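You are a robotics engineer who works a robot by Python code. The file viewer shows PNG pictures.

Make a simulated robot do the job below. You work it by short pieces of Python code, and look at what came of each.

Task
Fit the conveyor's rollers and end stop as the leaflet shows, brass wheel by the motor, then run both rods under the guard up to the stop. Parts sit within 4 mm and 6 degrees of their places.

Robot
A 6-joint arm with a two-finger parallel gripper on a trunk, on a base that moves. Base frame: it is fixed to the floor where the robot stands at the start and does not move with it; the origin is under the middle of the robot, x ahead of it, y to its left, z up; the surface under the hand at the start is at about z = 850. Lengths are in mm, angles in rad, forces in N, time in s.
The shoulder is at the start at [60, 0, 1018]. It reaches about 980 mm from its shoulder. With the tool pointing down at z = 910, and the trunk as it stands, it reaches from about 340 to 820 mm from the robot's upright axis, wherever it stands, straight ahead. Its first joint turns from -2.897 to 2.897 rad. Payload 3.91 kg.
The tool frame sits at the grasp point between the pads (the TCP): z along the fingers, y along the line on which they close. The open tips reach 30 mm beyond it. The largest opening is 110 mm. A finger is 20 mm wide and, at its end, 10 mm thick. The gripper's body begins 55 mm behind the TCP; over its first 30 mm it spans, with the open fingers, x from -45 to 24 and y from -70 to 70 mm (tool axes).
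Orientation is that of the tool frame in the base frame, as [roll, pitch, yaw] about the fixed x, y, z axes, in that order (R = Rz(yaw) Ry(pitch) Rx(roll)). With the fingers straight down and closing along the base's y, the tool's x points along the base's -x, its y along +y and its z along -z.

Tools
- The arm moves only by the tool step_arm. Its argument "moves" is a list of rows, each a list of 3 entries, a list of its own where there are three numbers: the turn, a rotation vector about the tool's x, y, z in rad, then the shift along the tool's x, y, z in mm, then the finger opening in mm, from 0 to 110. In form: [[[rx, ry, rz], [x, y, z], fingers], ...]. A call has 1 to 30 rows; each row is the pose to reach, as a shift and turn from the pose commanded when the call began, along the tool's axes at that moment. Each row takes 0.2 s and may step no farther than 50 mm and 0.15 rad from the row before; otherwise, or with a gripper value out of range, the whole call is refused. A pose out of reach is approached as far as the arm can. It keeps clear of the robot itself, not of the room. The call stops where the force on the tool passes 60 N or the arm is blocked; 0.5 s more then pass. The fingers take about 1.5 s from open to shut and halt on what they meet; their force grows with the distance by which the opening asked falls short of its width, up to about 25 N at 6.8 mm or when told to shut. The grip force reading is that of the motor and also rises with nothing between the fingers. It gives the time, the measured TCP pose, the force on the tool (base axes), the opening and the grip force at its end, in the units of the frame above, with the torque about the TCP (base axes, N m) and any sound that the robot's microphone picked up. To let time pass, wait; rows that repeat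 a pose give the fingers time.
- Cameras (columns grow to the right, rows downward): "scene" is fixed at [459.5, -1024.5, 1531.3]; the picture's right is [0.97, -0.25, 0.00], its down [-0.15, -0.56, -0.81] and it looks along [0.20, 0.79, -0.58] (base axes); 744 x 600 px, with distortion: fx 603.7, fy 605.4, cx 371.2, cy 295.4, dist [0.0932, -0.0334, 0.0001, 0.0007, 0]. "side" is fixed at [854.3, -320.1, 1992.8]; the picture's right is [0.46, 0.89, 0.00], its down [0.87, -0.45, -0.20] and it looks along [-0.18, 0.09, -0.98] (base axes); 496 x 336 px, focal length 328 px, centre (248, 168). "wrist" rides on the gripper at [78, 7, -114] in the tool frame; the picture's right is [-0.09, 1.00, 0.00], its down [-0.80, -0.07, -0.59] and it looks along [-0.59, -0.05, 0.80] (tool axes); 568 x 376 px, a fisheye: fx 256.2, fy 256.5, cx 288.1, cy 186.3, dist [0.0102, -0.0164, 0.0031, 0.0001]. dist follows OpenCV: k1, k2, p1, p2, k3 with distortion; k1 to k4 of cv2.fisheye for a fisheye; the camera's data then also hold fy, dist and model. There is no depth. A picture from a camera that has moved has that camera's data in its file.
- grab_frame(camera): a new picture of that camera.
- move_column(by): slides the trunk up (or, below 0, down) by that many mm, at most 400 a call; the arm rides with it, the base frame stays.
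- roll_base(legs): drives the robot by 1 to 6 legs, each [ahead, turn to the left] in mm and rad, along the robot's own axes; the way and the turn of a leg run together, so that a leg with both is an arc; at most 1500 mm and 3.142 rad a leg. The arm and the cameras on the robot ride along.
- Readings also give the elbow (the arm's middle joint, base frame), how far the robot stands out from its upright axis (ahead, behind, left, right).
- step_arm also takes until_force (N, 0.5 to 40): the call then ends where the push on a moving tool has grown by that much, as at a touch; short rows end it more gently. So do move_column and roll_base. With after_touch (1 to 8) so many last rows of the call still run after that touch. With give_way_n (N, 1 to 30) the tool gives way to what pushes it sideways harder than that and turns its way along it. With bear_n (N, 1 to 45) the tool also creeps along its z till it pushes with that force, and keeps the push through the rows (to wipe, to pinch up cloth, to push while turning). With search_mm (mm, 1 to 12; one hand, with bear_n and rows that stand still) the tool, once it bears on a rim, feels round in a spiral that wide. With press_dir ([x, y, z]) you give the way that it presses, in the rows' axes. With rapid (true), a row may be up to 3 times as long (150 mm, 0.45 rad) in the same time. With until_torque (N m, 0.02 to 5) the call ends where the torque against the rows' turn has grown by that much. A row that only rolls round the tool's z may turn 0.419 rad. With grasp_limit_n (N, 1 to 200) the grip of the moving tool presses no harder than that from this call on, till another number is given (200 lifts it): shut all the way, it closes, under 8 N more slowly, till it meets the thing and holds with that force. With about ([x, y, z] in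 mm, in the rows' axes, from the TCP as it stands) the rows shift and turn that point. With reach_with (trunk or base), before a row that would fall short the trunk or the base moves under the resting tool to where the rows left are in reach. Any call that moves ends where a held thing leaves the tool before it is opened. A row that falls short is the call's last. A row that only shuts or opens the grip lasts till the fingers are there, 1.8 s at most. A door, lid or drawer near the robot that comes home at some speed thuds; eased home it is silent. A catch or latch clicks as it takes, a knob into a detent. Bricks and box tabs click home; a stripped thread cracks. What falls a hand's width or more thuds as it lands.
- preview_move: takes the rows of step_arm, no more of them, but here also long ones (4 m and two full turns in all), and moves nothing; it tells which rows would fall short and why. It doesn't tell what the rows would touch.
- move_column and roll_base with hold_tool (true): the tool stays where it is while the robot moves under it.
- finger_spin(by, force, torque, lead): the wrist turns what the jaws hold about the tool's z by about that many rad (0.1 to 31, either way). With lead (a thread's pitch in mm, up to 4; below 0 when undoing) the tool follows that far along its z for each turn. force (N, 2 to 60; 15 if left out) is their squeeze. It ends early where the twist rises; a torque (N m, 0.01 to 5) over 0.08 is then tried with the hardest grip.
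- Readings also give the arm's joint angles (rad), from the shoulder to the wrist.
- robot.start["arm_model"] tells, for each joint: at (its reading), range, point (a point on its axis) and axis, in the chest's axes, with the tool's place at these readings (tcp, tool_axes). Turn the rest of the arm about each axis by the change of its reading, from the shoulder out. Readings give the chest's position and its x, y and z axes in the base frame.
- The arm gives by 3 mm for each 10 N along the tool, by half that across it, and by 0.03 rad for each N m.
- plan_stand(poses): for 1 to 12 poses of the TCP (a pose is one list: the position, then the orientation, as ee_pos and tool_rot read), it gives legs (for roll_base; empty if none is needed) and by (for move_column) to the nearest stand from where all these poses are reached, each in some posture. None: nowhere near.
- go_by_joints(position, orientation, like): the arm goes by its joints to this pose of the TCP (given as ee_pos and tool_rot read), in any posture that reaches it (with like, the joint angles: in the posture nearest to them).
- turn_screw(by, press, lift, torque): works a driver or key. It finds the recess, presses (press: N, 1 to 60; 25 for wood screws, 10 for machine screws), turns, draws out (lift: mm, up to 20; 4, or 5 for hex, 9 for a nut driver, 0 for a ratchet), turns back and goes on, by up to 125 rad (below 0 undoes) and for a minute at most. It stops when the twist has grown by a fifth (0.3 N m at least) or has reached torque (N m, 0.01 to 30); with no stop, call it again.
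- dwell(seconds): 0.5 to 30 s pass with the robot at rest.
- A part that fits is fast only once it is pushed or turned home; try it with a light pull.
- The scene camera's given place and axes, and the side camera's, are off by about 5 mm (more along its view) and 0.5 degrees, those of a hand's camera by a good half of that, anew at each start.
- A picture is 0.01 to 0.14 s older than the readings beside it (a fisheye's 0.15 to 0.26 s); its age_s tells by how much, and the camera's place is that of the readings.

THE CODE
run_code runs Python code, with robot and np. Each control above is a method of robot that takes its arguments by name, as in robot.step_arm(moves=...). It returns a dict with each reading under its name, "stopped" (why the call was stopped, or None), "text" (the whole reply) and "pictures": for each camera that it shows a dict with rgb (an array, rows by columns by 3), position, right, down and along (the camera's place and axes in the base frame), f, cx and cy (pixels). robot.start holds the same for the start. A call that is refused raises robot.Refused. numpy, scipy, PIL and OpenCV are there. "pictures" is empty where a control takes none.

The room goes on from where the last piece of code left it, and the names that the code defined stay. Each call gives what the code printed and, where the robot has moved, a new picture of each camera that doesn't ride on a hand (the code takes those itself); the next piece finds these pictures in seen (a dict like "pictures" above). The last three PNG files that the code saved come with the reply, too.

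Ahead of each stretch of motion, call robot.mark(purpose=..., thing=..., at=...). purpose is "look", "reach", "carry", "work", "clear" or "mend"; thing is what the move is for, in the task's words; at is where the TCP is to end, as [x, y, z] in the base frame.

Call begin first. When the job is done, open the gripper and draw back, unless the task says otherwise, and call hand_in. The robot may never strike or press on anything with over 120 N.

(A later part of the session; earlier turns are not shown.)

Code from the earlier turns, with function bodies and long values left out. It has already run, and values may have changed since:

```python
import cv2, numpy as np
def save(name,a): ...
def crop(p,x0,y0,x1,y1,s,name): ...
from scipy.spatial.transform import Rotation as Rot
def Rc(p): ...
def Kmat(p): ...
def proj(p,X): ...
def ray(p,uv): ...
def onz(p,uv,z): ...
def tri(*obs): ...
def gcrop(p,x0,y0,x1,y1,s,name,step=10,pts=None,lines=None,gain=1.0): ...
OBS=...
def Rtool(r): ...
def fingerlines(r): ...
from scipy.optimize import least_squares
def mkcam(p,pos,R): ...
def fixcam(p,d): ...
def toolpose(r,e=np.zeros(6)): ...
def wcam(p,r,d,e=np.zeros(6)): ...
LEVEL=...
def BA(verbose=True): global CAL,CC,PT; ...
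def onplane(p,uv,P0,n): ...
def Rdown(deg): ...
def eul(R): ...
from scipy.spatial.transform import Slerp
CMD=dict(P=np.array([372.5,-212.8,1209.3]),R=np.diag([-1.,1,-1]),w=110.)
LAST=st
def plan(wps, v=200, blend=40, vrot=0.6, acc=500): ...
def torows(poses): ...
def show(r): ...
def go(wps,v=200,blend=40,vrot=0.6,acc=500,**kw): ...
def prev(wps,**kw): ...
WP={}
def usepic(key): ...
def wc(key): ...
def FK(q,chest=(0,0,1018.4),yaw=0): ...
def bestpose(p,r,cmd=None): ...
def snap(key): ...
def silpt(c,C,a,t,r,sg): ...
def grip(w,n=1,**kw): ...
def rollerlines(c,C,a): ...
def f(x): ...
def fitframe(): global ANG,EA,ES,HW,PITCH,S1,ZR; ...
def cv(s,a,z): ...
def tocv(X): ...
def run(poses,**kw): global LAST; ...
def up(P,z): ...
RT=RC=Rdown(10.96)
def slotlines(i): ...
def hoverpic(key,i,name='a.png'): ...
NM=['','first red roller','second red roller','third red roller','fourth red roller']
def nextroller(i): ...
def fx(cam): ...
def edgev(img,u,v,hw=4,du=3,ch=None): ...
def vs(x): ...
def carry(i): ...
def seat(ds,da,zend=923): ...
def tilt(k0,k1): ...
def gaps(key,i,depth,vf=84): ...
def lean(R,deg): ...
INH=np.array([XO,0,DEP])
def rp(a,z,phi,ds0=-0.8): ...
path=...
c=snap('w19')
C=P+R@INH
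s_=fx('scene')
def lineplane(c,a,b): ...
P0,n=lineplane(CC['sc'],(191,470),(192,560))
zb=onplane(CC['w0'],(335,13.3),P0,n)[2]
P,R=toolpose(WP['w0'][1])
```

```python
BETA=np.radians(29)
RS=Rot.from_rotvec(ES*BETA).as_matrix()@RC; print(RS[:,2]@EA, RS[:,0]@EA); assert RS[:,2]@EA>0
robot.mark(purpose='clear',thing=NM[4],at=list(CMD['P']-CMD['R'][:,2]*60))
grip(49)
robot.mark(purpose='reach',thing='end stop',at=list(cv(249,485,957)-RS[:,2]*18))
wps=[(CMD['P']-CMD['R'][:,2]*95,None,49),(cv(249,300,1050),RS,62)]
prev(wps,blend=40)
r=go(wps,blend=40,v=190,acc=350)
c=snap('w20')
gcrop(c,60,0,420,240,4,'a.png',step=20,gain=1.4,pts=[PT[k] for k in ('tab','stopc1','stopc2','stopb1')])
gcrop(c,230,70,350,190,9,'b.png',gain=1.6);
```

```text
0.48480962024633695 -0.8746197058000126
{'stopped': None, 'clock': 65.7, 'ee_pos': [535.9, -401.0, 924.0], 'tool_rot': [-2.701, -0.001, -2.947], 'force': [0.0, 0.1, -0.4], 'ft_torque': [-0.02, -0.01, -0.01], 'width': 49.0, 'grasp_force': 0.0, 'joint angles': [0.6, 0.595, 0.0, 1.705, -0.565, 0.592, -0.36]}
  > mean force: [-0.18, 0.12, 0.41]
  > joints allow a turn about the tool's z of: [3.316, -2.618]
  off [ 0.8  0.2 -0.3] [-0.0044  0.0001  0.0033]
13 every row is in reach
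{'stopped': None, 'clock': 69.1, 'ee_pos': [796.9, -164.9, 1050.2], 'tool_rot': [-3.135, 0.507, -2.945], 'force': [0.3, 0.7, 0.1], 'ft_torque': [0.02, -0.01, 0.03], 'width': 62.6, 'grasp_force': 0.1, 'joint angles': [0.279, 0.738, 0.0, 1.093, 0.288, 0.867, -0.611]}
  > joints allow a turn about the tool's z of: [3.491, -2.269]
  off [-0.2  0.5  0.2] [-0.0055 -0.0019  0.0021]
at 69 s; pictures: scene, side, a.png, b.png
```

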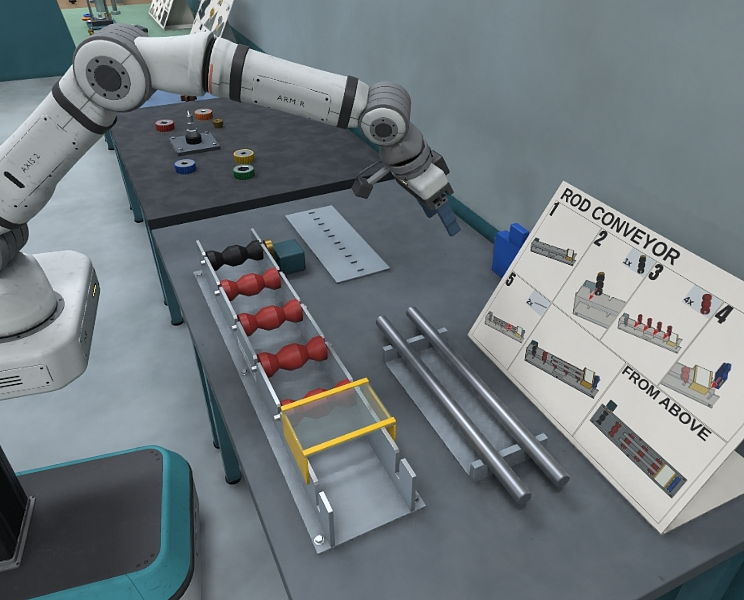

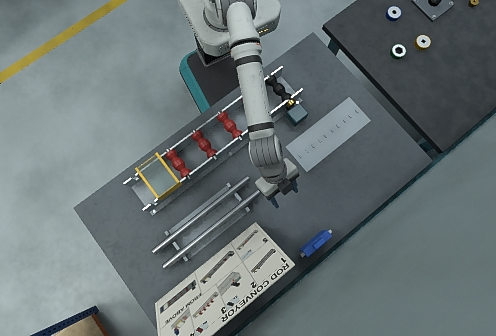

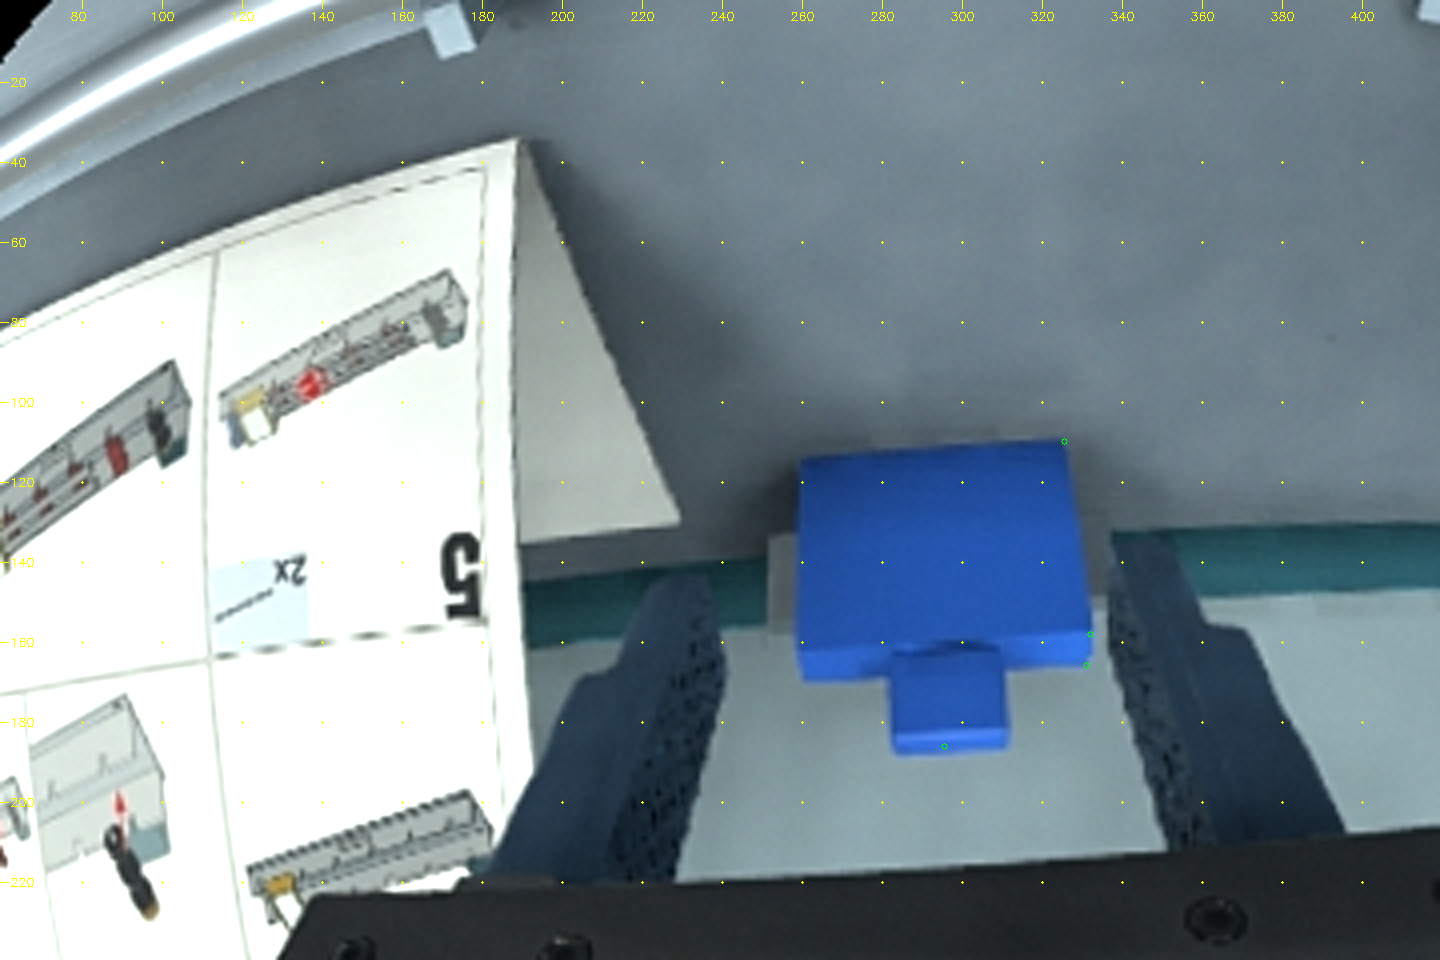

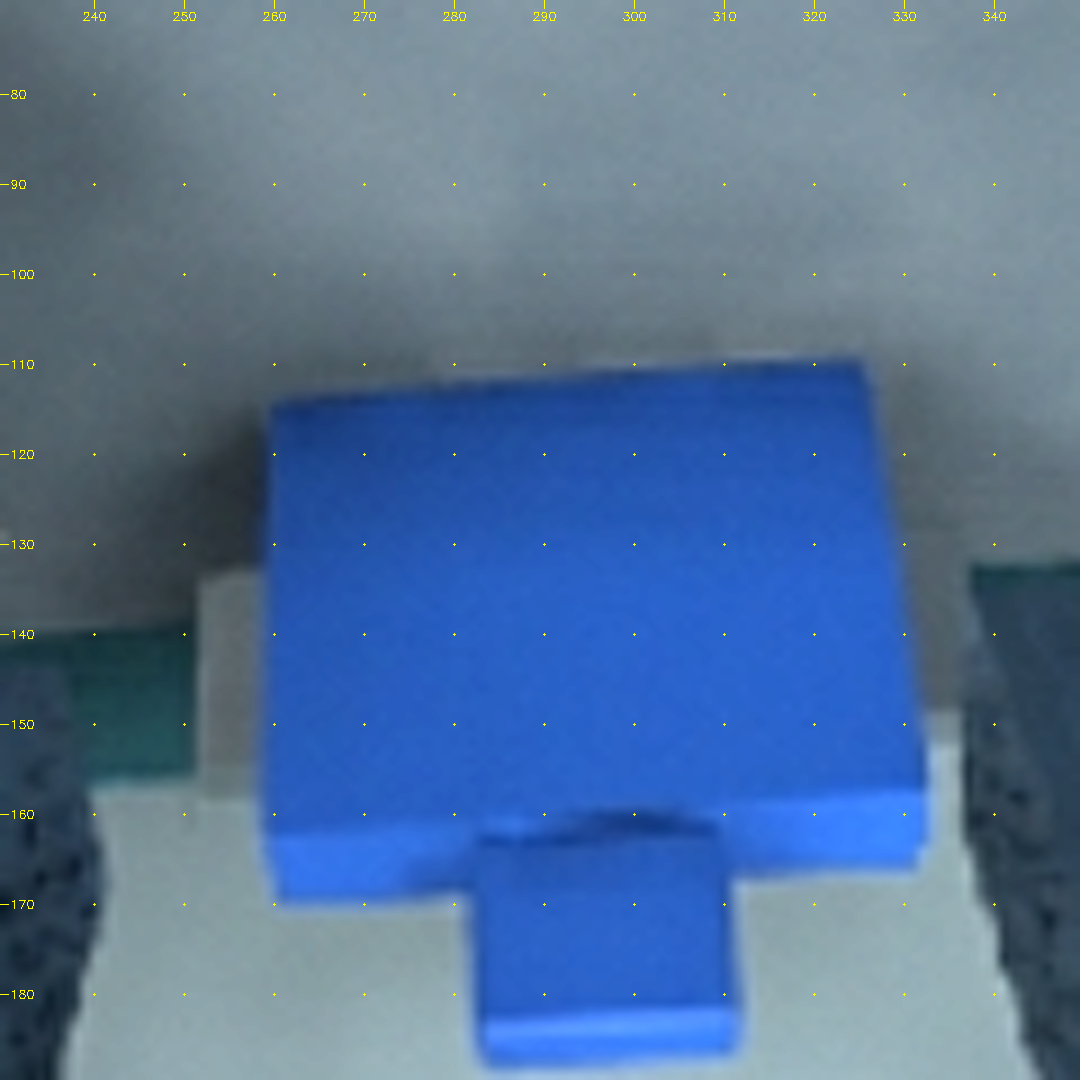

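```python
usepic('w20')
for k,uv in dict(tab=(297.3,184.7),stopc1=(332.6,157.2),stopc2=(331.7,166),stopb1=(325.5,109.3),leafBL=(189.3,34.5)).items(): OBS[k]['w20']=uv
OBS['stopc3']=dict(sd=(302.7,250.3),w20=(258.3,162.7)); OBS['stopc4']=dict(sd=(307.2,256.7),w20=(260.5,170.2))
LEVEL.append(['stopc1','stopc2','stopc3','stopc4'])
BA(False)
for k in ('tab','stopc1','stopc2','stopc3','stopc4','stopb1','leafBL'): print(k,tocv(PT[k]))
c=CC['w20']; af=tocv(PT['stopc1'])[1]
for n,uv,da in [('bl',(259.3,114.3),0),('br',(325.5,109.3),0),('tl',(258.3,162.7),0),('tr',(332.6,157.2),0),('lug b',(251.5,133.5),6),('lug t',(251.3,154.5),6),('tab l',(282.3,182.7),4),('tab r',(312,181.3),4)]: print(n,tocv(onplane(c,uv,cv(0,af+da,0),EA)))
robot.mark(purpose='reach',thing='end stop',at=list(cv(249,485,957)-RS[:,2]*18))
r=robot.roll_base(legs=[[0,-0.85],[106,1.04]],hold_tool=True); LAST=r
print(r['text'])
```

```text
cost 56.75878090573035 381 183
[[-2.4 -1.   2.8  3.  -1.6 -6.2]
 [ 5.9 -1.4  3.9  1.4 -4.9 -0.6]
 [ 0.2  2.5  0.5 -3.8 -0.4  0.2]]
[[1.7 1.4 1.9 1.2 1.4 1.6]
 [3.6 2.8 2.  2.5 3.1 1.5]
 [0.4 0.3 0.4 1.9 1.5 1.4]]
w0 [ 0.4 -0.1 -0.7 -0.6  0.3  0.7]
w1 [-0.   0.1 -0.1  0.9  0.2 -0.6]
w2 [ 0.4  0.2  0.4  0.  -0.  -0.2]
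w4 [-0.6 -0.1  0.1 -0.2  0.  -0. ]
w20 [-0.1 -0.1  0.2  0.1 -0.  -0.2]
tab [247.5 485.5 968.4]
stopc1 [197.2 474.7 936.2]
stopc2 [196.7 497.3 936.3]
stopc3 [298.1 474.4 936.3]
stopc4 [299.1 497.  936.2]
stopb1 [196.8 473.6 850.7]
leafBL [353.8 313.6 852.9]
bl [298.8 474.7 849.5]
br [196.7 474.7 849.3]
tl [298.3 474.7 936.2]
tr [197.1 474.7 935.7]
lug b [310.9 480.7 880.9]
lug t [309.9 480.7 918.2]
tab l [266.7 478.7 966.9]
tab r [227.7 478.7 967.8]
clock: 85.2
ee_pos: [796.9, -160.4, 1052.0]
tool_rot: [3.141, 0.511, -2.944]
force: [0.0, 0.5, 0.7]
ft_torque: [-0.02, -0.01, -0.03]
width: 62.6
grasp_force: 0.0
joint angles: [0.454, 0.469, 0.0, 1.555, 0.358, 0.684, -0.696]
elbow: [363.2, -84.9, 1357.7]
trunk travel left (down, up): [-443.0, 167.0]
robot x, y, heading: [97.4, -42.3, 0.184]
stands out: [691.0, 260.0, 263.0, 306.0]
chest position: [96.4, -40.9, 1017.7]
chest axes: [[0.9834, 0.1817, -0.0002], [-0.1817, 0.9834, 0.0], [0.0002, 0.0001, 1.0]]
at 85 s; pictures: scene, side
```

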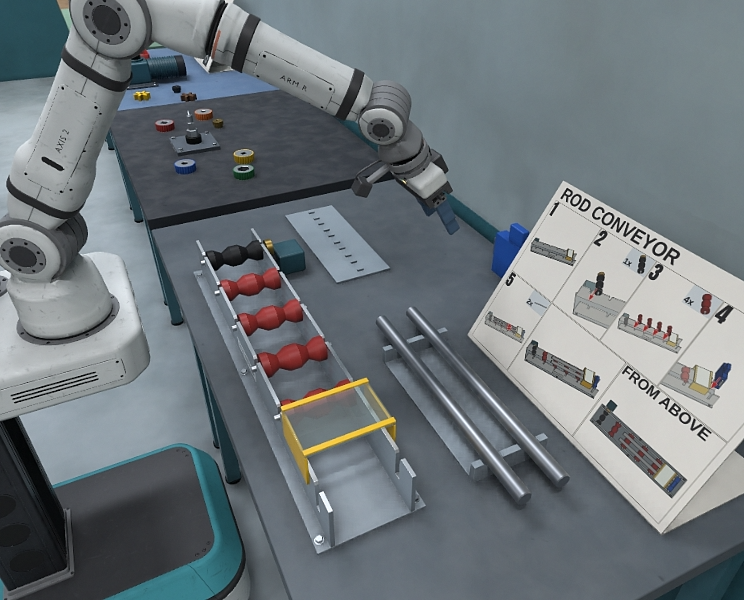

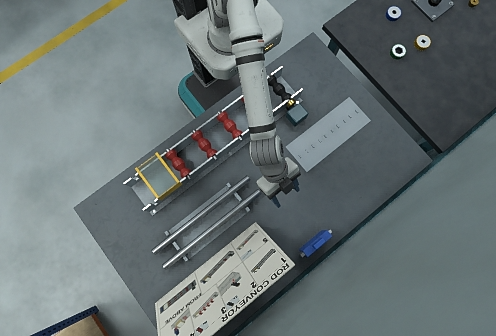

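```python
p=robot.grab_frame(camera='wrist')['pictures']['wrist']; bp=bestpose(p,LAST); print(bp['ee_pos'],CMD['P'])
CMD['P'],CMD['R']=toolpose(bp)
def box(C,R,h):
    V=lambda i,j,k:C+R@(np.array([i,j,k])*h)
    return [[V(-1,-1,k),V(1,-1,k),V(1,1,k),V(-1,1,k),V(-1,-1,k)] for k in (-1,1)]+[[V(i,j,-1),V(i,j,1)] for i in (-1,1) for j in (-1,1)]
def stoplines(B,R):   # B bottom centre; R columns: thickness, length, up
    return box(B+R@[0,0,43],R,np.array([11.3,51,43]))+box(B+R@[0,0,102],R,np.array([7,20,16]))+box(B+R@[0,57,50],R,np.array([5,6,19]))+box(B+R@[0,-57,50],R,np.array([5,6,19]))
B0=cv(247.7,485.9,850); RB0=np.array([EA,-ES,[0,0,1]]).T
GS=B0+[0,0,955-850]-RS[:,2]*17.4
wps=[(GS-RS[:,2]*85,RS,None),(GS-RS[:,2]*45,RS,None)]
prev(wps+[(GS,RS,None),(GS+[0,0,25],RS,None)])
r=go(wps,blend=40,v=130,acc=300)
c=snap('w21')
gcrop(c,200,60,390,230,6,'a.png',gain=1.4,lines=stoplines(B0,RB0));
```

```text
[ 797.35955195 -160.23502906 1051.49919815] [ 797.06591597 -165.36481425 1050.        ]
8 every row is in reach
{'stopped': None, 'clock': 87.3, 'ee_pos': [949.5, -133.3, 1010.2], 'tool_rot': [3.141, 0.507, -2.954], 'force': [0.2, -0.7, 0.0], 'ft_torque': [0.02, -0.02, 0.01], 'width': 62.6, 'grasp_force': 0.1, 'joint angles': [0.358, 0.904, 0.0, 0.895, 0.227, 0.876, -0.469]}
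  > joints allow a turn about the tool's z of: [3.491, -2.443]
  off [-0.1  1.2  0.6] [ 0.0007 -0.0007 -0.0034]
at 87 s; pictures: scene, side, a.png
```

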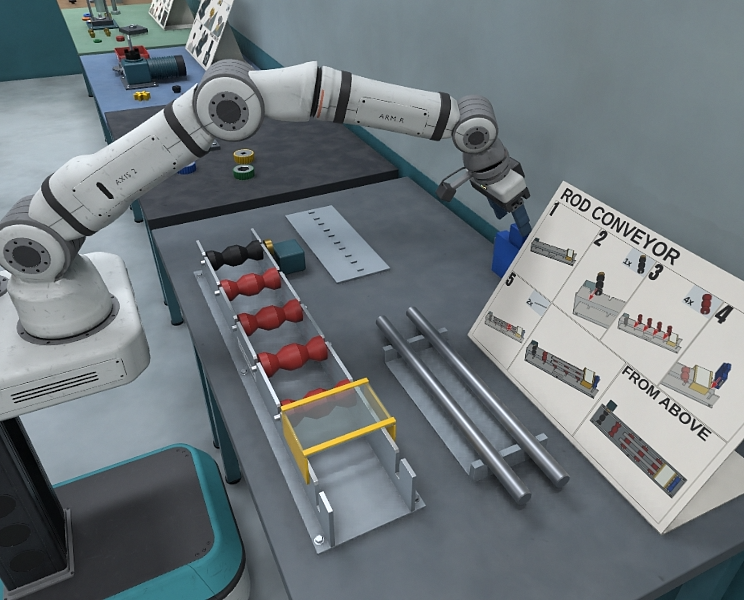

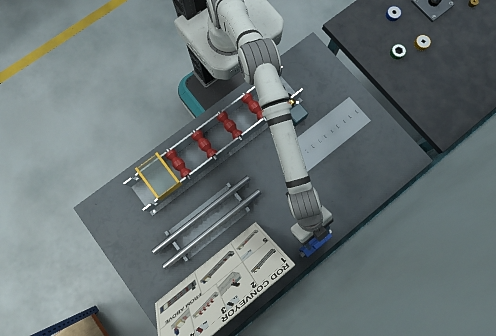

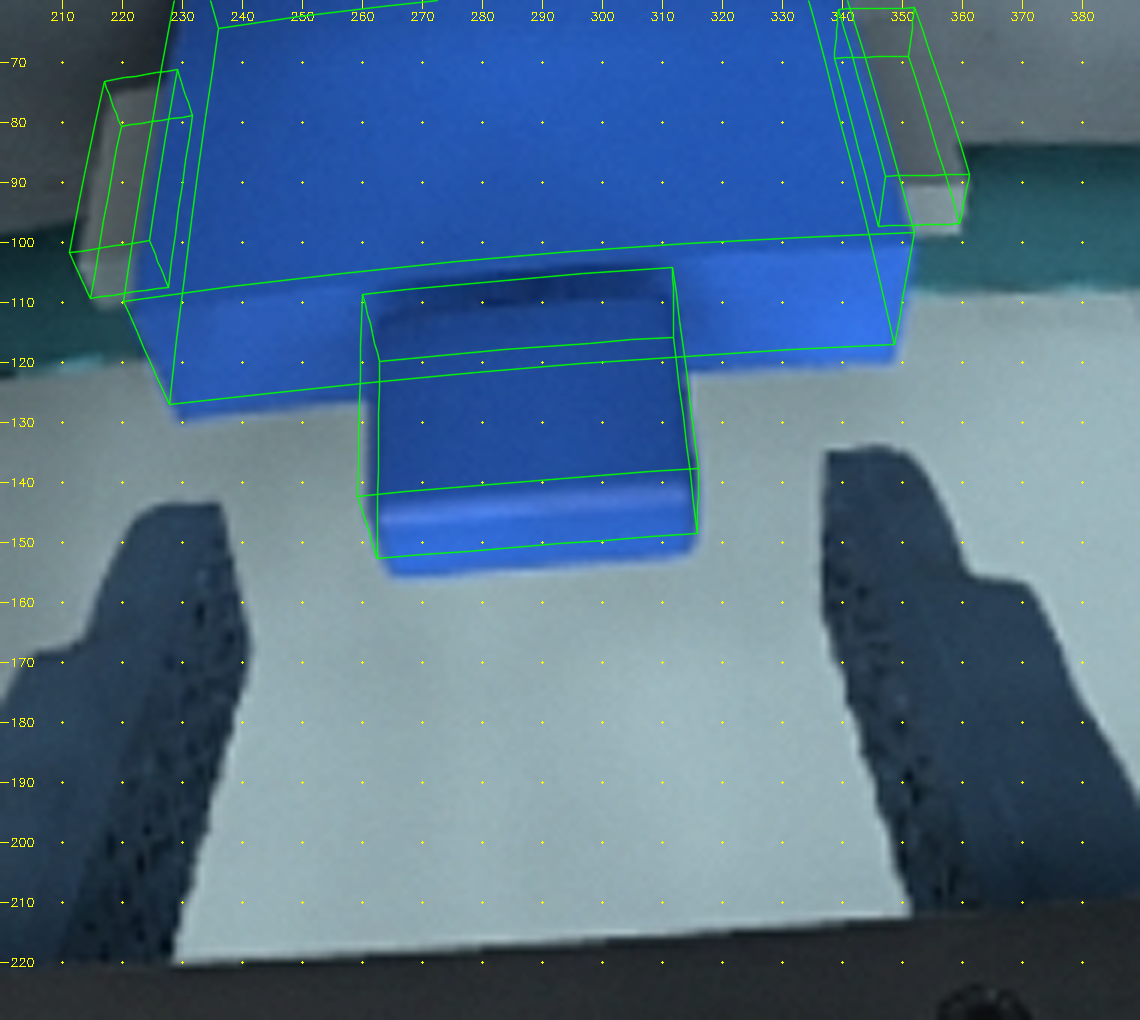

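```python
GS=GS+1.4*EA+[0,0,1.0]+0.3*ES
r=go([(GS,RS,56)],v=70,acc=250)
r=grip(20)
c=snap('w22')
gcrop(c,170,30,410,230,5,'a.png',gain=1.5);
```

```text
{'stopped': None, 'clock': 88.8, 'ee_pos': [971.9, -128.7, 970.3], 'tool_rot': [3.141, 0.506, -2.951], 'force': [0.5, -0.1, -0.4], 'ft_torque': [-0.01, 0.0, -0.01], 'width': 56.4, 'grasp_force': 0.2, 'joint angles': [0.347, 1.014, 0.0, 0.787, 0.22, 0.873, -0.456]}
  > joints allow a turn about the tool's z of: [3.316, -2.443]
  off [-0.6  1.7 -0.9] [ 0.0005  0.0002 -0.0004]
{'stopped': None, 'clock': 89.5, 'ee_pos': [972.9, -130.4, 970.4], 'tool_rot': [3.141, 0.506, -2.951], 'force': [0.4, -0.5, 0.4], 'ft_torque': [0.03, -0.04, 0.07], 'width': 40.0, 'grasp_force': 25.2, 'joint angles': [0.347, 1.016, 0.0, 0.784, 0.22, 0.874, -0.454]}
  > mean force: [0.46, 0.2, -0.04]
  > joints allow a turn about the tool's z of: [3.316, -2.443]
  off [ 0.4 -0.  -0.8] [ 0.0005  0.0002 -0.0004]
at 90 s; pictures: scene, side, a.png
```

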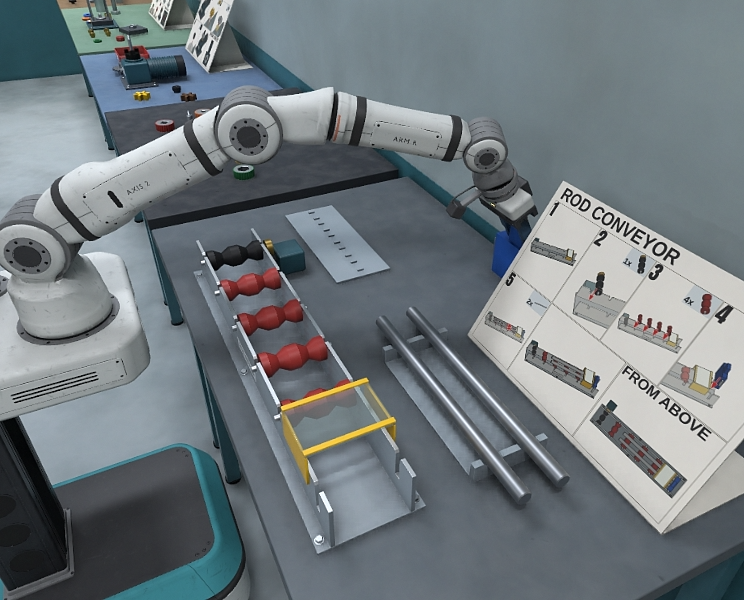

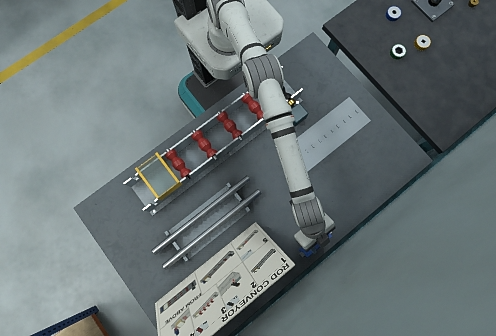

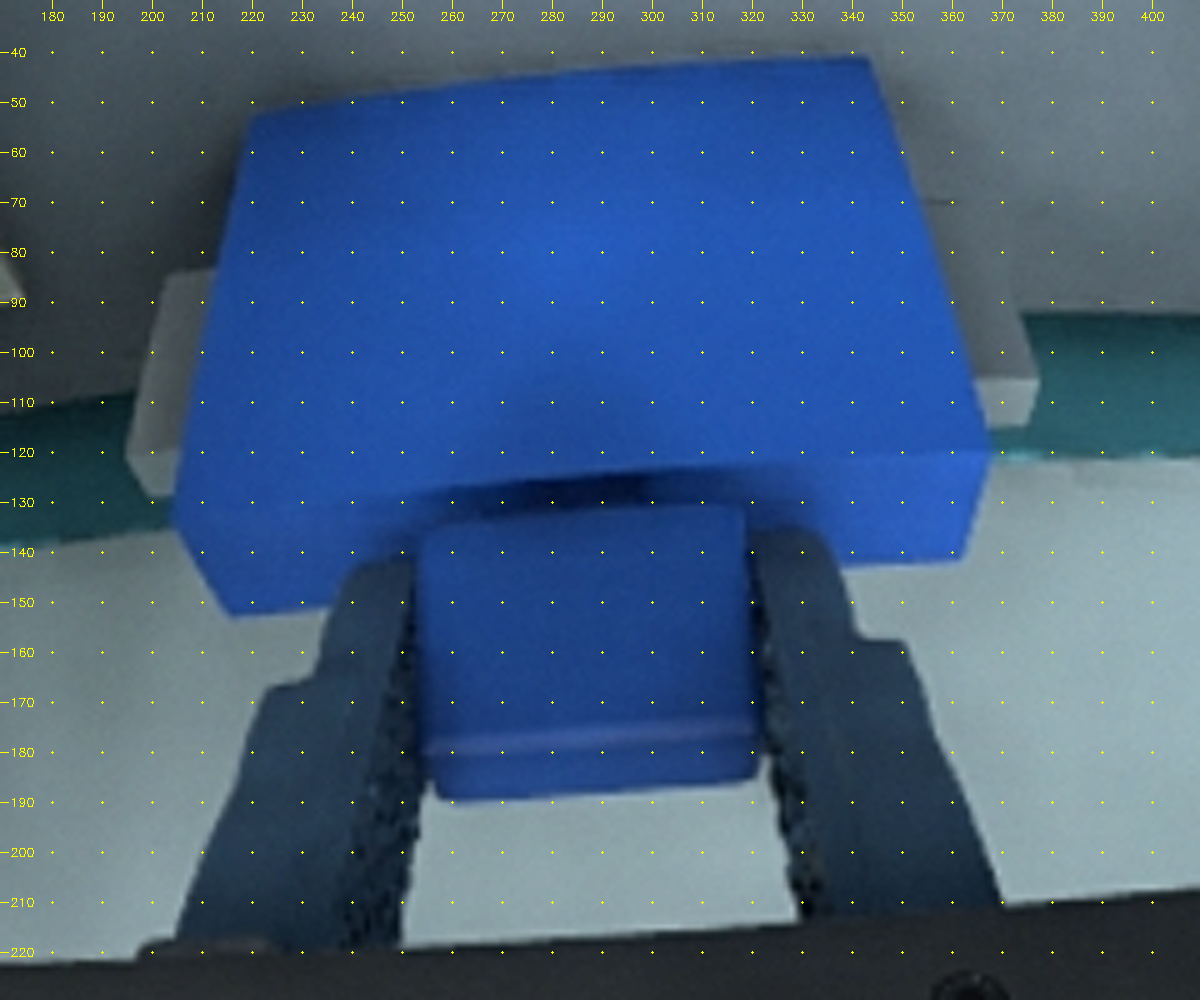

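```python
P,R=toolpose(WP['w22'][1]); c=wc('w22')
def spts(x):
    T,Hh,z0,z1,lt,ll,tt,tz=x
    return np.array([(-T,-51,0),(-T,51,0),(-T,-51,Hh),(-T,51,Hh),(T,-51,Hh),(T,51,Hh),(-lt,-ll,z0),(-lt,-ll,z1),(lt,-ll,z1),(-lt,ll,z1),(lt,ll,z1),(-tt,-20,tz),(-tt,20,tz),(tt,-20,tz),(tt,20,tz)])
UV=np.array([(219.3,53),(343.6,41.2),(203.8,134.3),(368.6,119.6),(215.7,153),(362,141.7),(202.5,84.6),(194.7,121),(199.3,129.2),(377.5,105.3),(375,114.5),(253.8,179),(322.7,174),(257,190),(321,185)])
def g(x):
    Rb=Rot.from_rotvec(x[3:6]/1000).as_matrix()@RB0
    return np.concatenate([(proj(c,x[:3]+spts(x[6:])@Rb.T)-UV).ravel(),x[3:6]/[8,8,30]])
o=least_squares(g,np.concatenate([B0,[0,0,0],[11.5,86,31,69,5,63,7,118]])); print(tocv(o.x[:3]),o.x[3:].round(1),np.abs(o.fun).max())
DIM=o.x[6:]; RbH=R.T@Rot.from_rotvec(o.x[3:6]/1000).as_matrix()@RB0; BH=R.T@(o.x[:3]-P); print(BH,RbH.round(3))
def stoplines(B,R):
    T,Hh,z0,z1,lt,ll,tt,tz=DIM
    L=box(B+R@[0,0,Hh/2],R,np.array([T,51,Hh/2]))+box(B+R@[0,0,(Hh+tz)/2],R,np.array([tt,20,(tz-Hh)/2]))
    for sg in (-1,1): L+=box(B+R@[0,sg*(51+ll)/2,(z0+z1)/2],R,np.array([lt,(ll-51)/2,(z1-z0)/2]))
    return L
for n,uv,a in [('near slot bottom',(317.5,505.5),-57.6),('near slot bottom2',(318.6,511.5),-57.6),('far slot bottom',(394.7,473),52.2),('far slot bottom2',(398.3,478.8),52.2)]: print(n,tocv(onplane(CC['sc'],uv,cv(0,a,0),EA)))
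for uv in [(313.8,481.2),(317.8,480),(318.5,492.3),(323,490.8),(394.5,449.5),(398.3,448.5),(400.4,459),(404.3,457.7)]: print(tocv(onz(CC['sc'],uv,ZR)))
RB1=np.array([ES,EA,[0,0,1]]).T
def sp(s,a,z,roll=0):
    Rb=Rot.from_rotvec(-ES*roll).as_matrix()@RB1; Rt=Rb@RbH.T
    return cv(s,a,z)-Rt@BH,Rt
H,RH=sp(581,0,928)
Rm=Slerp([0,1],Rot.from_matrix(np.array([RS,RH])))(0.12).as_matrix()
wps=[(GS+[0,0,45]-8*EA,RS,None),(cv(255,270,1100),Rm,None),(H+[0,0,62],RH,None),(H,RH,None)]
prev(wps+[sp(581,0,853)+(None,)],blend=[25,100,25,0])
```

```text
[248.2 488.1 850.4] [ -2.5   5.    1.   12.   85.3  29.6  67.1   4.9  63.4   7.2 117.6] 1.8286196001295423
[ 50.37876793  -0.1697705  109.48416909] [[-0.872  0.002 -0.489]
 [ 0.002  1.     0.001]
 [ 0.489  0.    -0.872]]
near slot bottom [581.8 -57.6 884.5]
near slot bottom2 [584.3 -57.6 875.8]
far slot bottom [576.8  52.2 878.2]
far slot bottom2 [586.8  52.2 878.2]
[571.8 -56.5 918.2]
[572.3 -51.6 918.2]
[588.8 -57.2 918.2]
[589.3 -51.6 918.2]
[572.3  53.5 918.2]
[573.   58.7 918.2]
[588.7  53.3 918.2]
[589.1  58.6 918.2]
24 every row is in reach
at 90 s; pictures: scene, side
```

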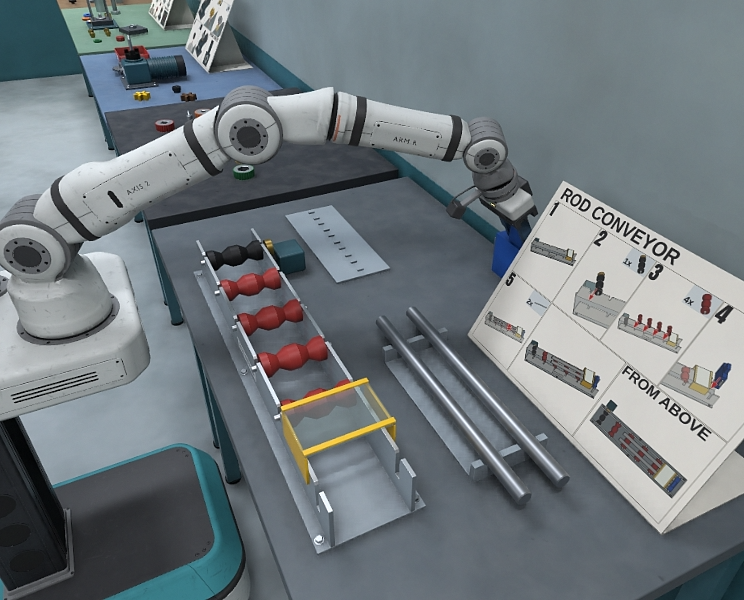

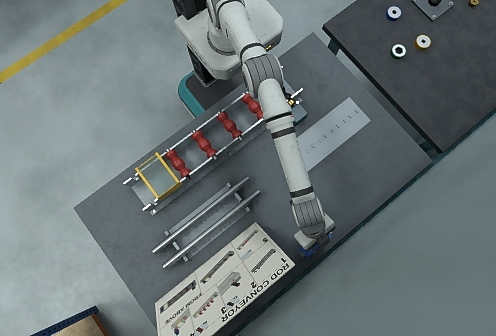

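```python
H,RH=sp(581,-1.5,928,0.07)
wps=[(GS+[0,0,45]-8*EA,RS,None),(cv(255,270,1100),Rm,None),(H+[0,0,65],RH,None),(H,RH,None)]
robot.mark(purpose='carry',thing='end stop',at=list(sp(581,0,853)[0]))
pl=plan(wps,blend=[25,100,25],v=190,acc=300,vrot=0.65); print(len(pl))
r=run(pl)
c=snap('w23'); P,R=toolpose(WP['w23'][1]); print(tocv(P+R@BH),tocv(CMD['P']+CMD['R']@BH))
SL=slotlines(580.9/PITCH)
gcrop(c,170,10,410,210,5,'a.png',gain=1.3,lines=stoplines(P+R@BH,R@RbH)+SL)
s_=fx('scene')
gcrop(s_,295,390,435,520,8,'b.png',gain=1.2,lines=stoplines(P+R@BH,R@RbH)+SL);
```

```text
23
{'stopped': None, 'clock': 94.6, 'ee_pos': [569.9, -539.6, 1046.3], 'tool_rot': [-3.064, 0.509, 1.795], 'force': [-0.4, 0.8, -4.4], 'ft_torque': [0.0, -0.02, 0.03], 'width': 40.0, 'grasp_force': 25.0, 'joint angles': [0.97, 0.503, 0.0, 1.513, -0.475, 0.78, 0.86]}
  > joints allow a turn about the tool's z of: [2.094, -3.84]
  off [-0.8 -2.  -1.5] [ 0.0008 -0.0011 -0.0033]
[582.5  -2.  926.8] [581.   -1.5 928. ]
at 95 s; pictures: scene, side, a.png, b.png
```

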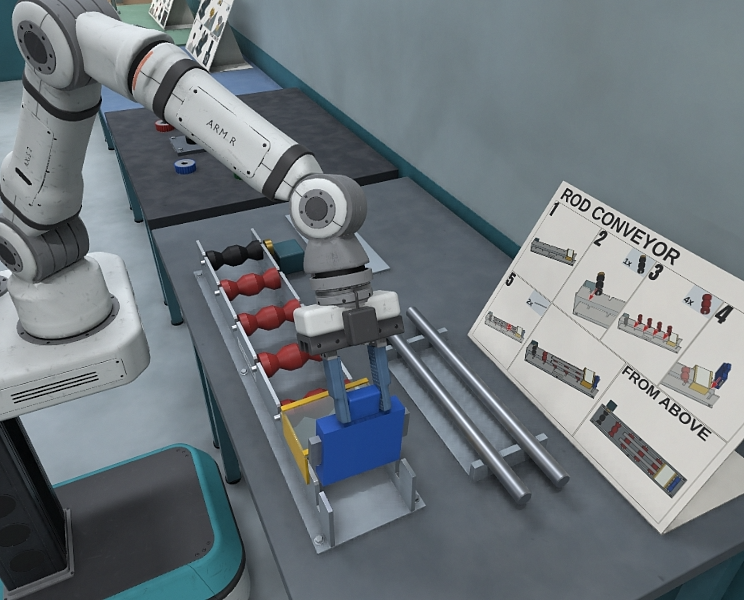

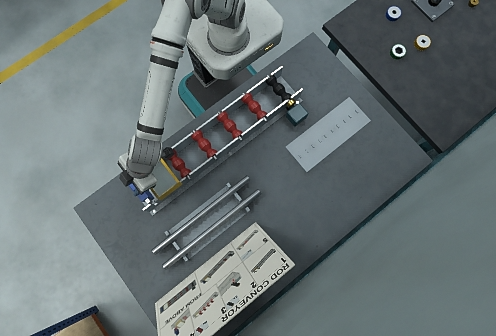

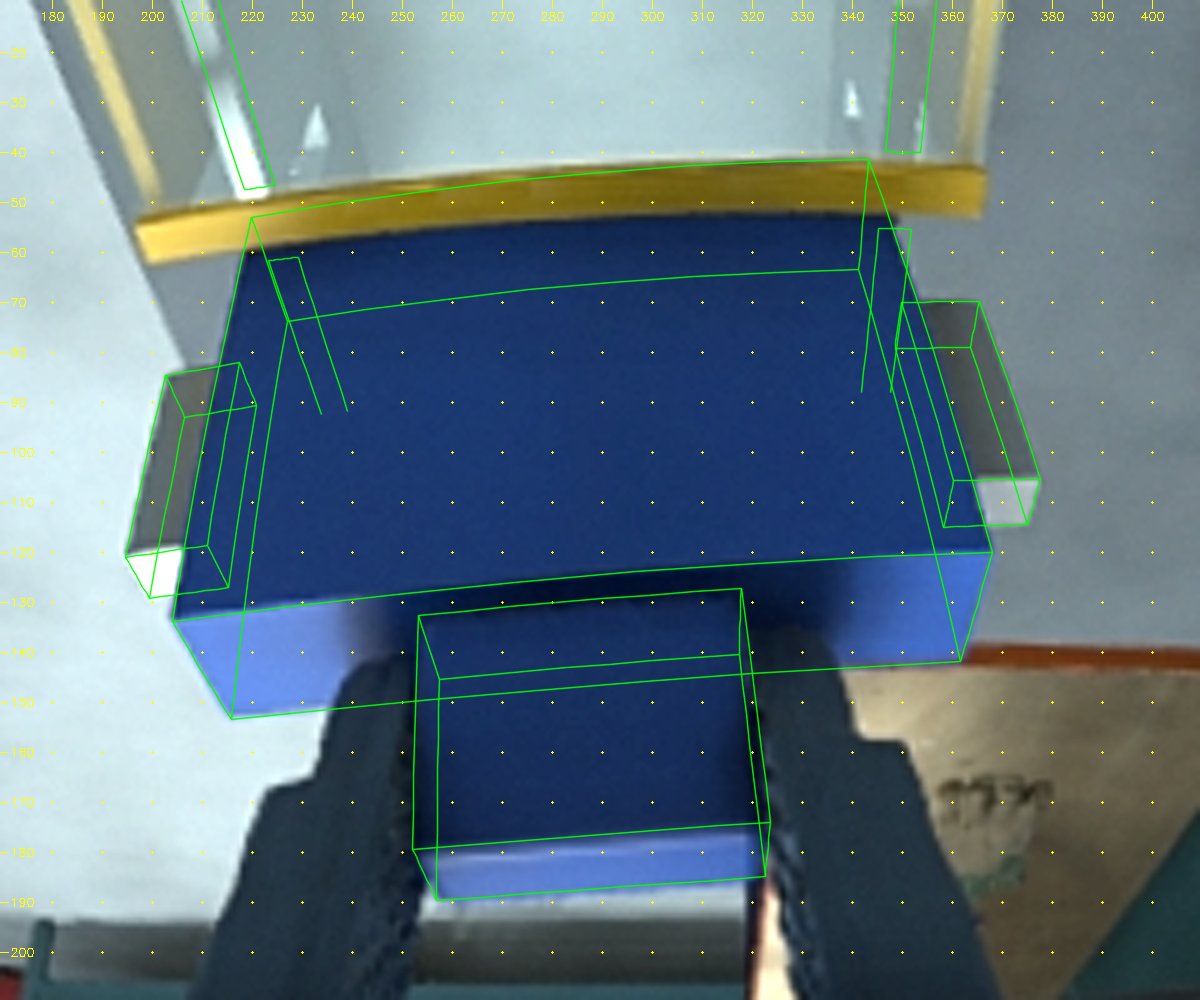

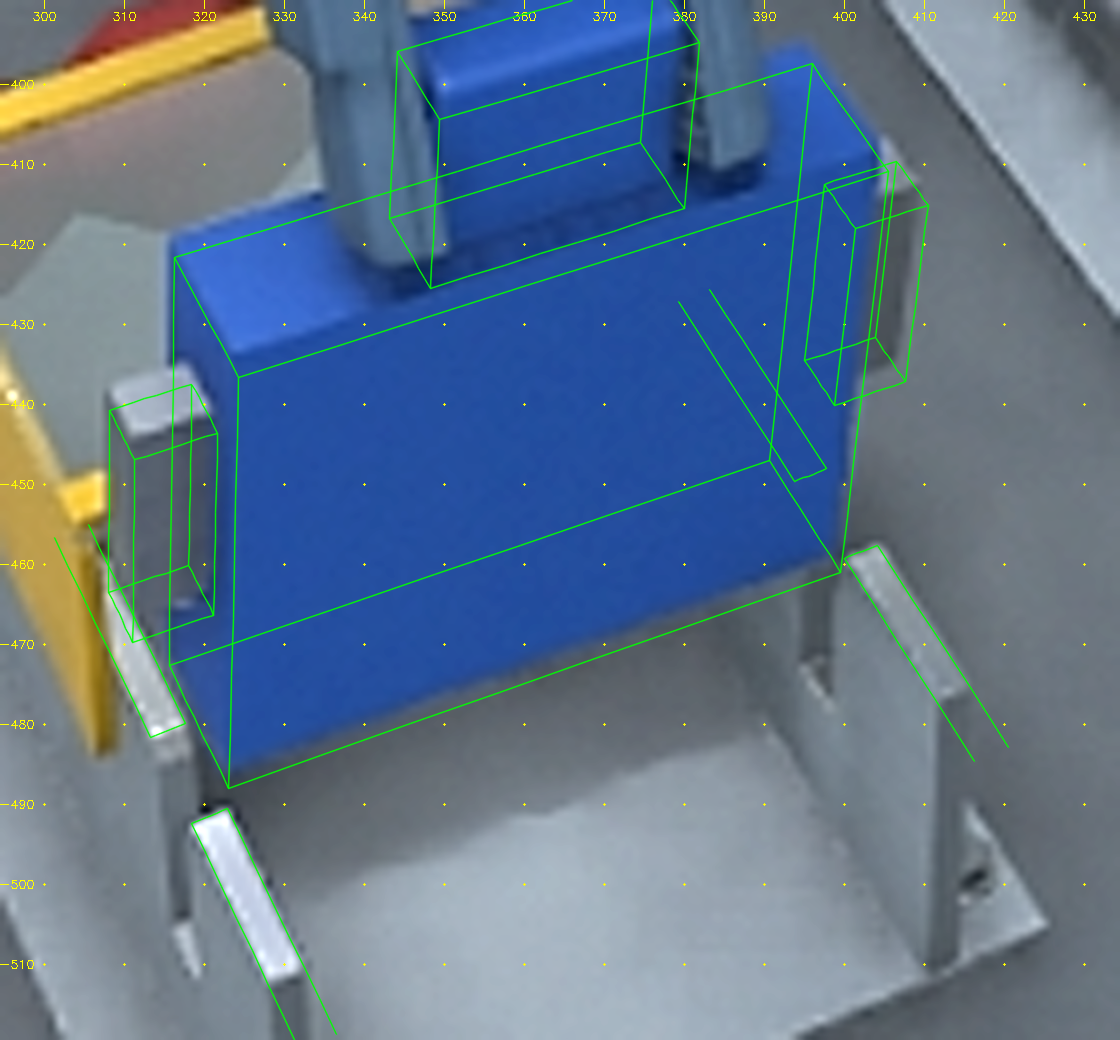

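```python
gcrop(s_,300,385,420,495,10,'b.png',gain=1.3)
gcrop(c,180,0,390,90,6,'a.png',gain=1.2)
T,Hh,z0,z1,lt,ll,tt,tz=DIM
SO=[((T,-51,Hh),(323.8,433.7)),((-T,-51,Hh),(315.3,419.3)),((-T,51,Hh),(395,394.6)),((T,51,Hh),(404.6,407.8)),((T,-51,0),(322.7,486)),((T,51,0),(398.6,459)),((-lt,-ll,z1),(307.7,438)),((lt,-ll,z1),(310.7,444)),((lt,ll,z1),(409.5,412.3)),((lt,ll,z0),(406.8,435))]
WO=[((304.8,455.3),(199.5,62.5),0),((395.7,420.8),(365.7,53),0),((302.8,451),(196.5,55),0),((393,416.7),(367,45),0),((313.8,481.2),(217.5,49.6),1),((317.8,480),(223,48.6),1)]
def g(x):
    P,R=toolpose(WP['w23'][1],x[:6]); cw=wcam(*WP['w23'],CAL[12:18],x[:6]); o=[]
    for q,uv in SO: o+=list((proj(s_,P+R@(BH+x[8:11]+RbH@np.array(q)))[0]-uv)/.5)
    for us,uw,k in WO: o+=list((proj(cw,onz(s_,us,[951.5+x[6],ZR+x[7]][k]))[0]-uw)/.6)
    return np.concatenate([o,x/[3,3,2,4,4,4,1.5,.7,.6,.3,.8]])
o=least_squares(g,np.zeros(11)); print(o.x.round(1),o.fun[:32].round(1))
P,R=toolpose(WP['w23'][1],o.x[:6]); Bt=P+R@(BH+o.x[8:11]); print('true',tocv(Bt),'lug',tocv(Bt+R@RbH@[0,0,30]),'cmd',tocv(CMD['P']+CMD['R']@BH),tocv(CMD['P']+CMD['R']@(BH+RbH@[0,0,30])))
print(RB1.T@Rot.from_matrix(R@CMD['R'].T).as_rotvec())
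```

```text
[ 0.5  3.2 -0.4 -4.8 -2.6  2.7  1.  -0.   0.6 -0.4 -1. ] [-0.   0.4  1.  -0.3  0.1  0.7  0.1  0.9  0.3 -1.   0.7 -1.1  0.1  0.4  0.3  0.6  0.2  0.4  0.3 -0.7  0.1 -0.2 -0.3  0.   0.4  0.6  0.1 -0.6  1.2 -0.3  1.2
  0.8]
true [579.1  -1.  927. ] lug [579.    1.  956.9] cmd [581.   -1.5 928. ] [581.    0.6 957.9]
[ 0.00321376 -0.00405438  0.00085895]
at 95 s; pictures: b.png, a.png
```

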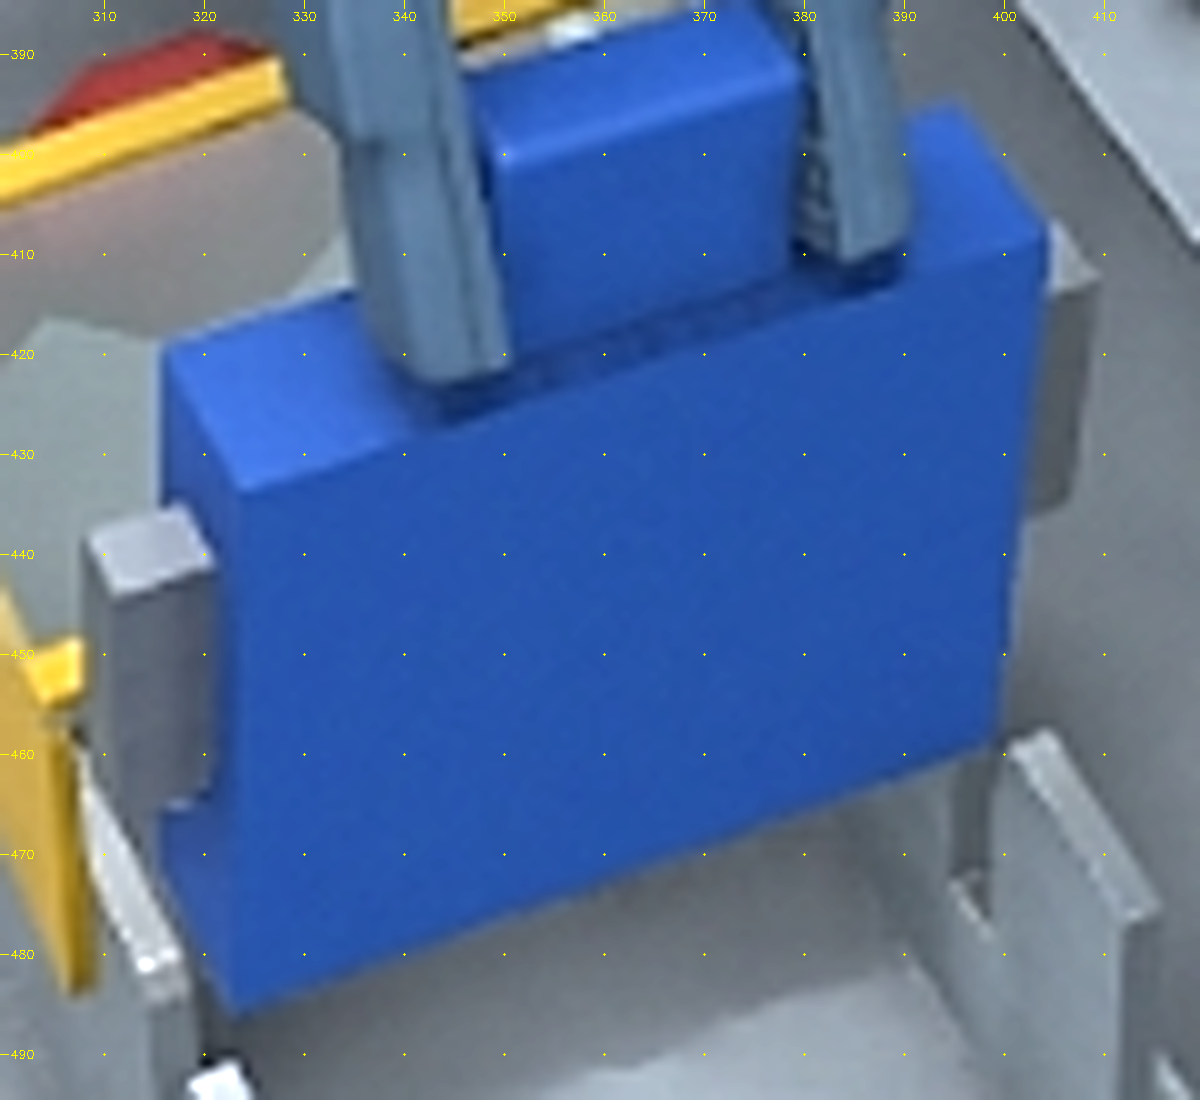

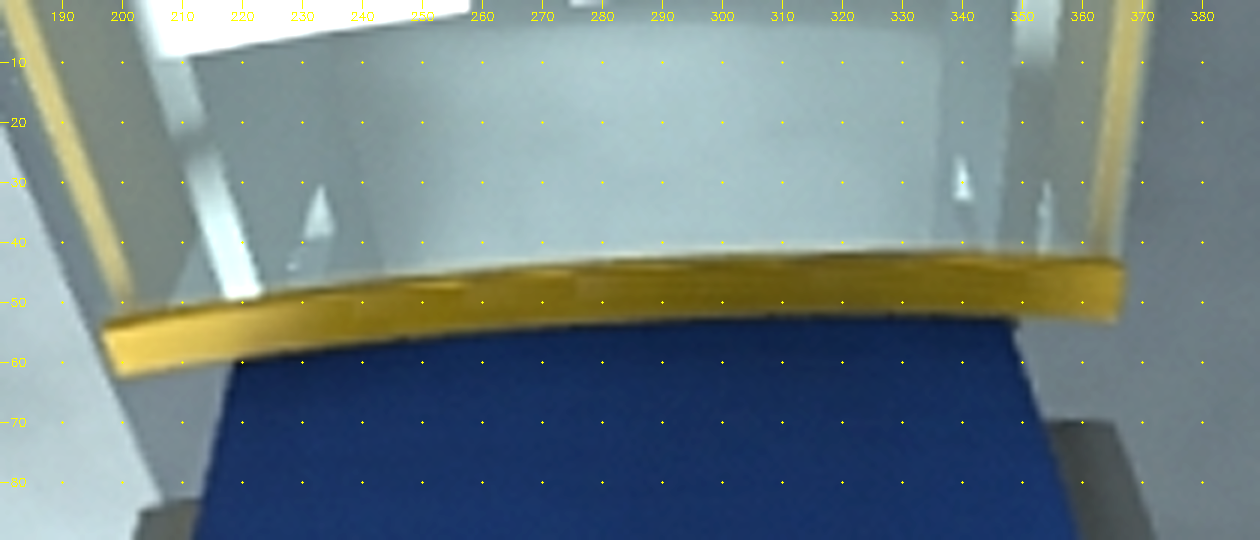

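```python
path=[(-1.4,924.5,.07),(-1.2,921,.07),(0.9,918.7,.07),(1.1,916.2,.07),(0.9,912,.06),(0.4,907.5,.035),(0.1,903,.012)]+[(0,z,0) for z in np.linspace(898.5,850,12)]
r=run([sp(582.7,a,z,ro)+(20.,) for a,z,ro in path],until_force=8)
c=snap('w24'); P,R=toolpose(WP['w24'][1]); print(tocv(P+R@BH),tocv(CMD['P']+CMD['R']@BH))
s_=fx('scene')
gcrop(s_,295,420,435,550,8,'b.png',gain=1.2)
gcrop(c,170,10,410,210,4,'a.png',gain=1.3,lines=stoplines(P+R@BH,R@RbH));
```

```text
{'stopped': "stopped in row 19: the force on the tool changed by as much as was asked; the commanded pose now lies on the row's line, as far along as the tool got", 'clock': 99.2, 'ee_pos': [563.6, -541.6, 974.6], 'tool_rot': [-3.141, 0.513, 1.76], 'force': [0.4, 0.4, -1.3], 'ft_torque': [-0.01, -0.01, -0.04], 'width': 40.0, 'grasp_force': 25.1, 'joint angles': [0.997, 0.562, 0.0, 1.627, -0.51, 0.571, 0.949]}
  > joints allow a turn about the tool's z of: [2.094, -3.84]
  > stopped in row 19: the force on the tool changed by as much as was asked; the commanded pose now lies on the row's line, as far along as the tool got
[584.1  -0.4 854.6] [582.7  -0.  854.5]
at 99 s; pictures: scene, side, b.png, a.png
```

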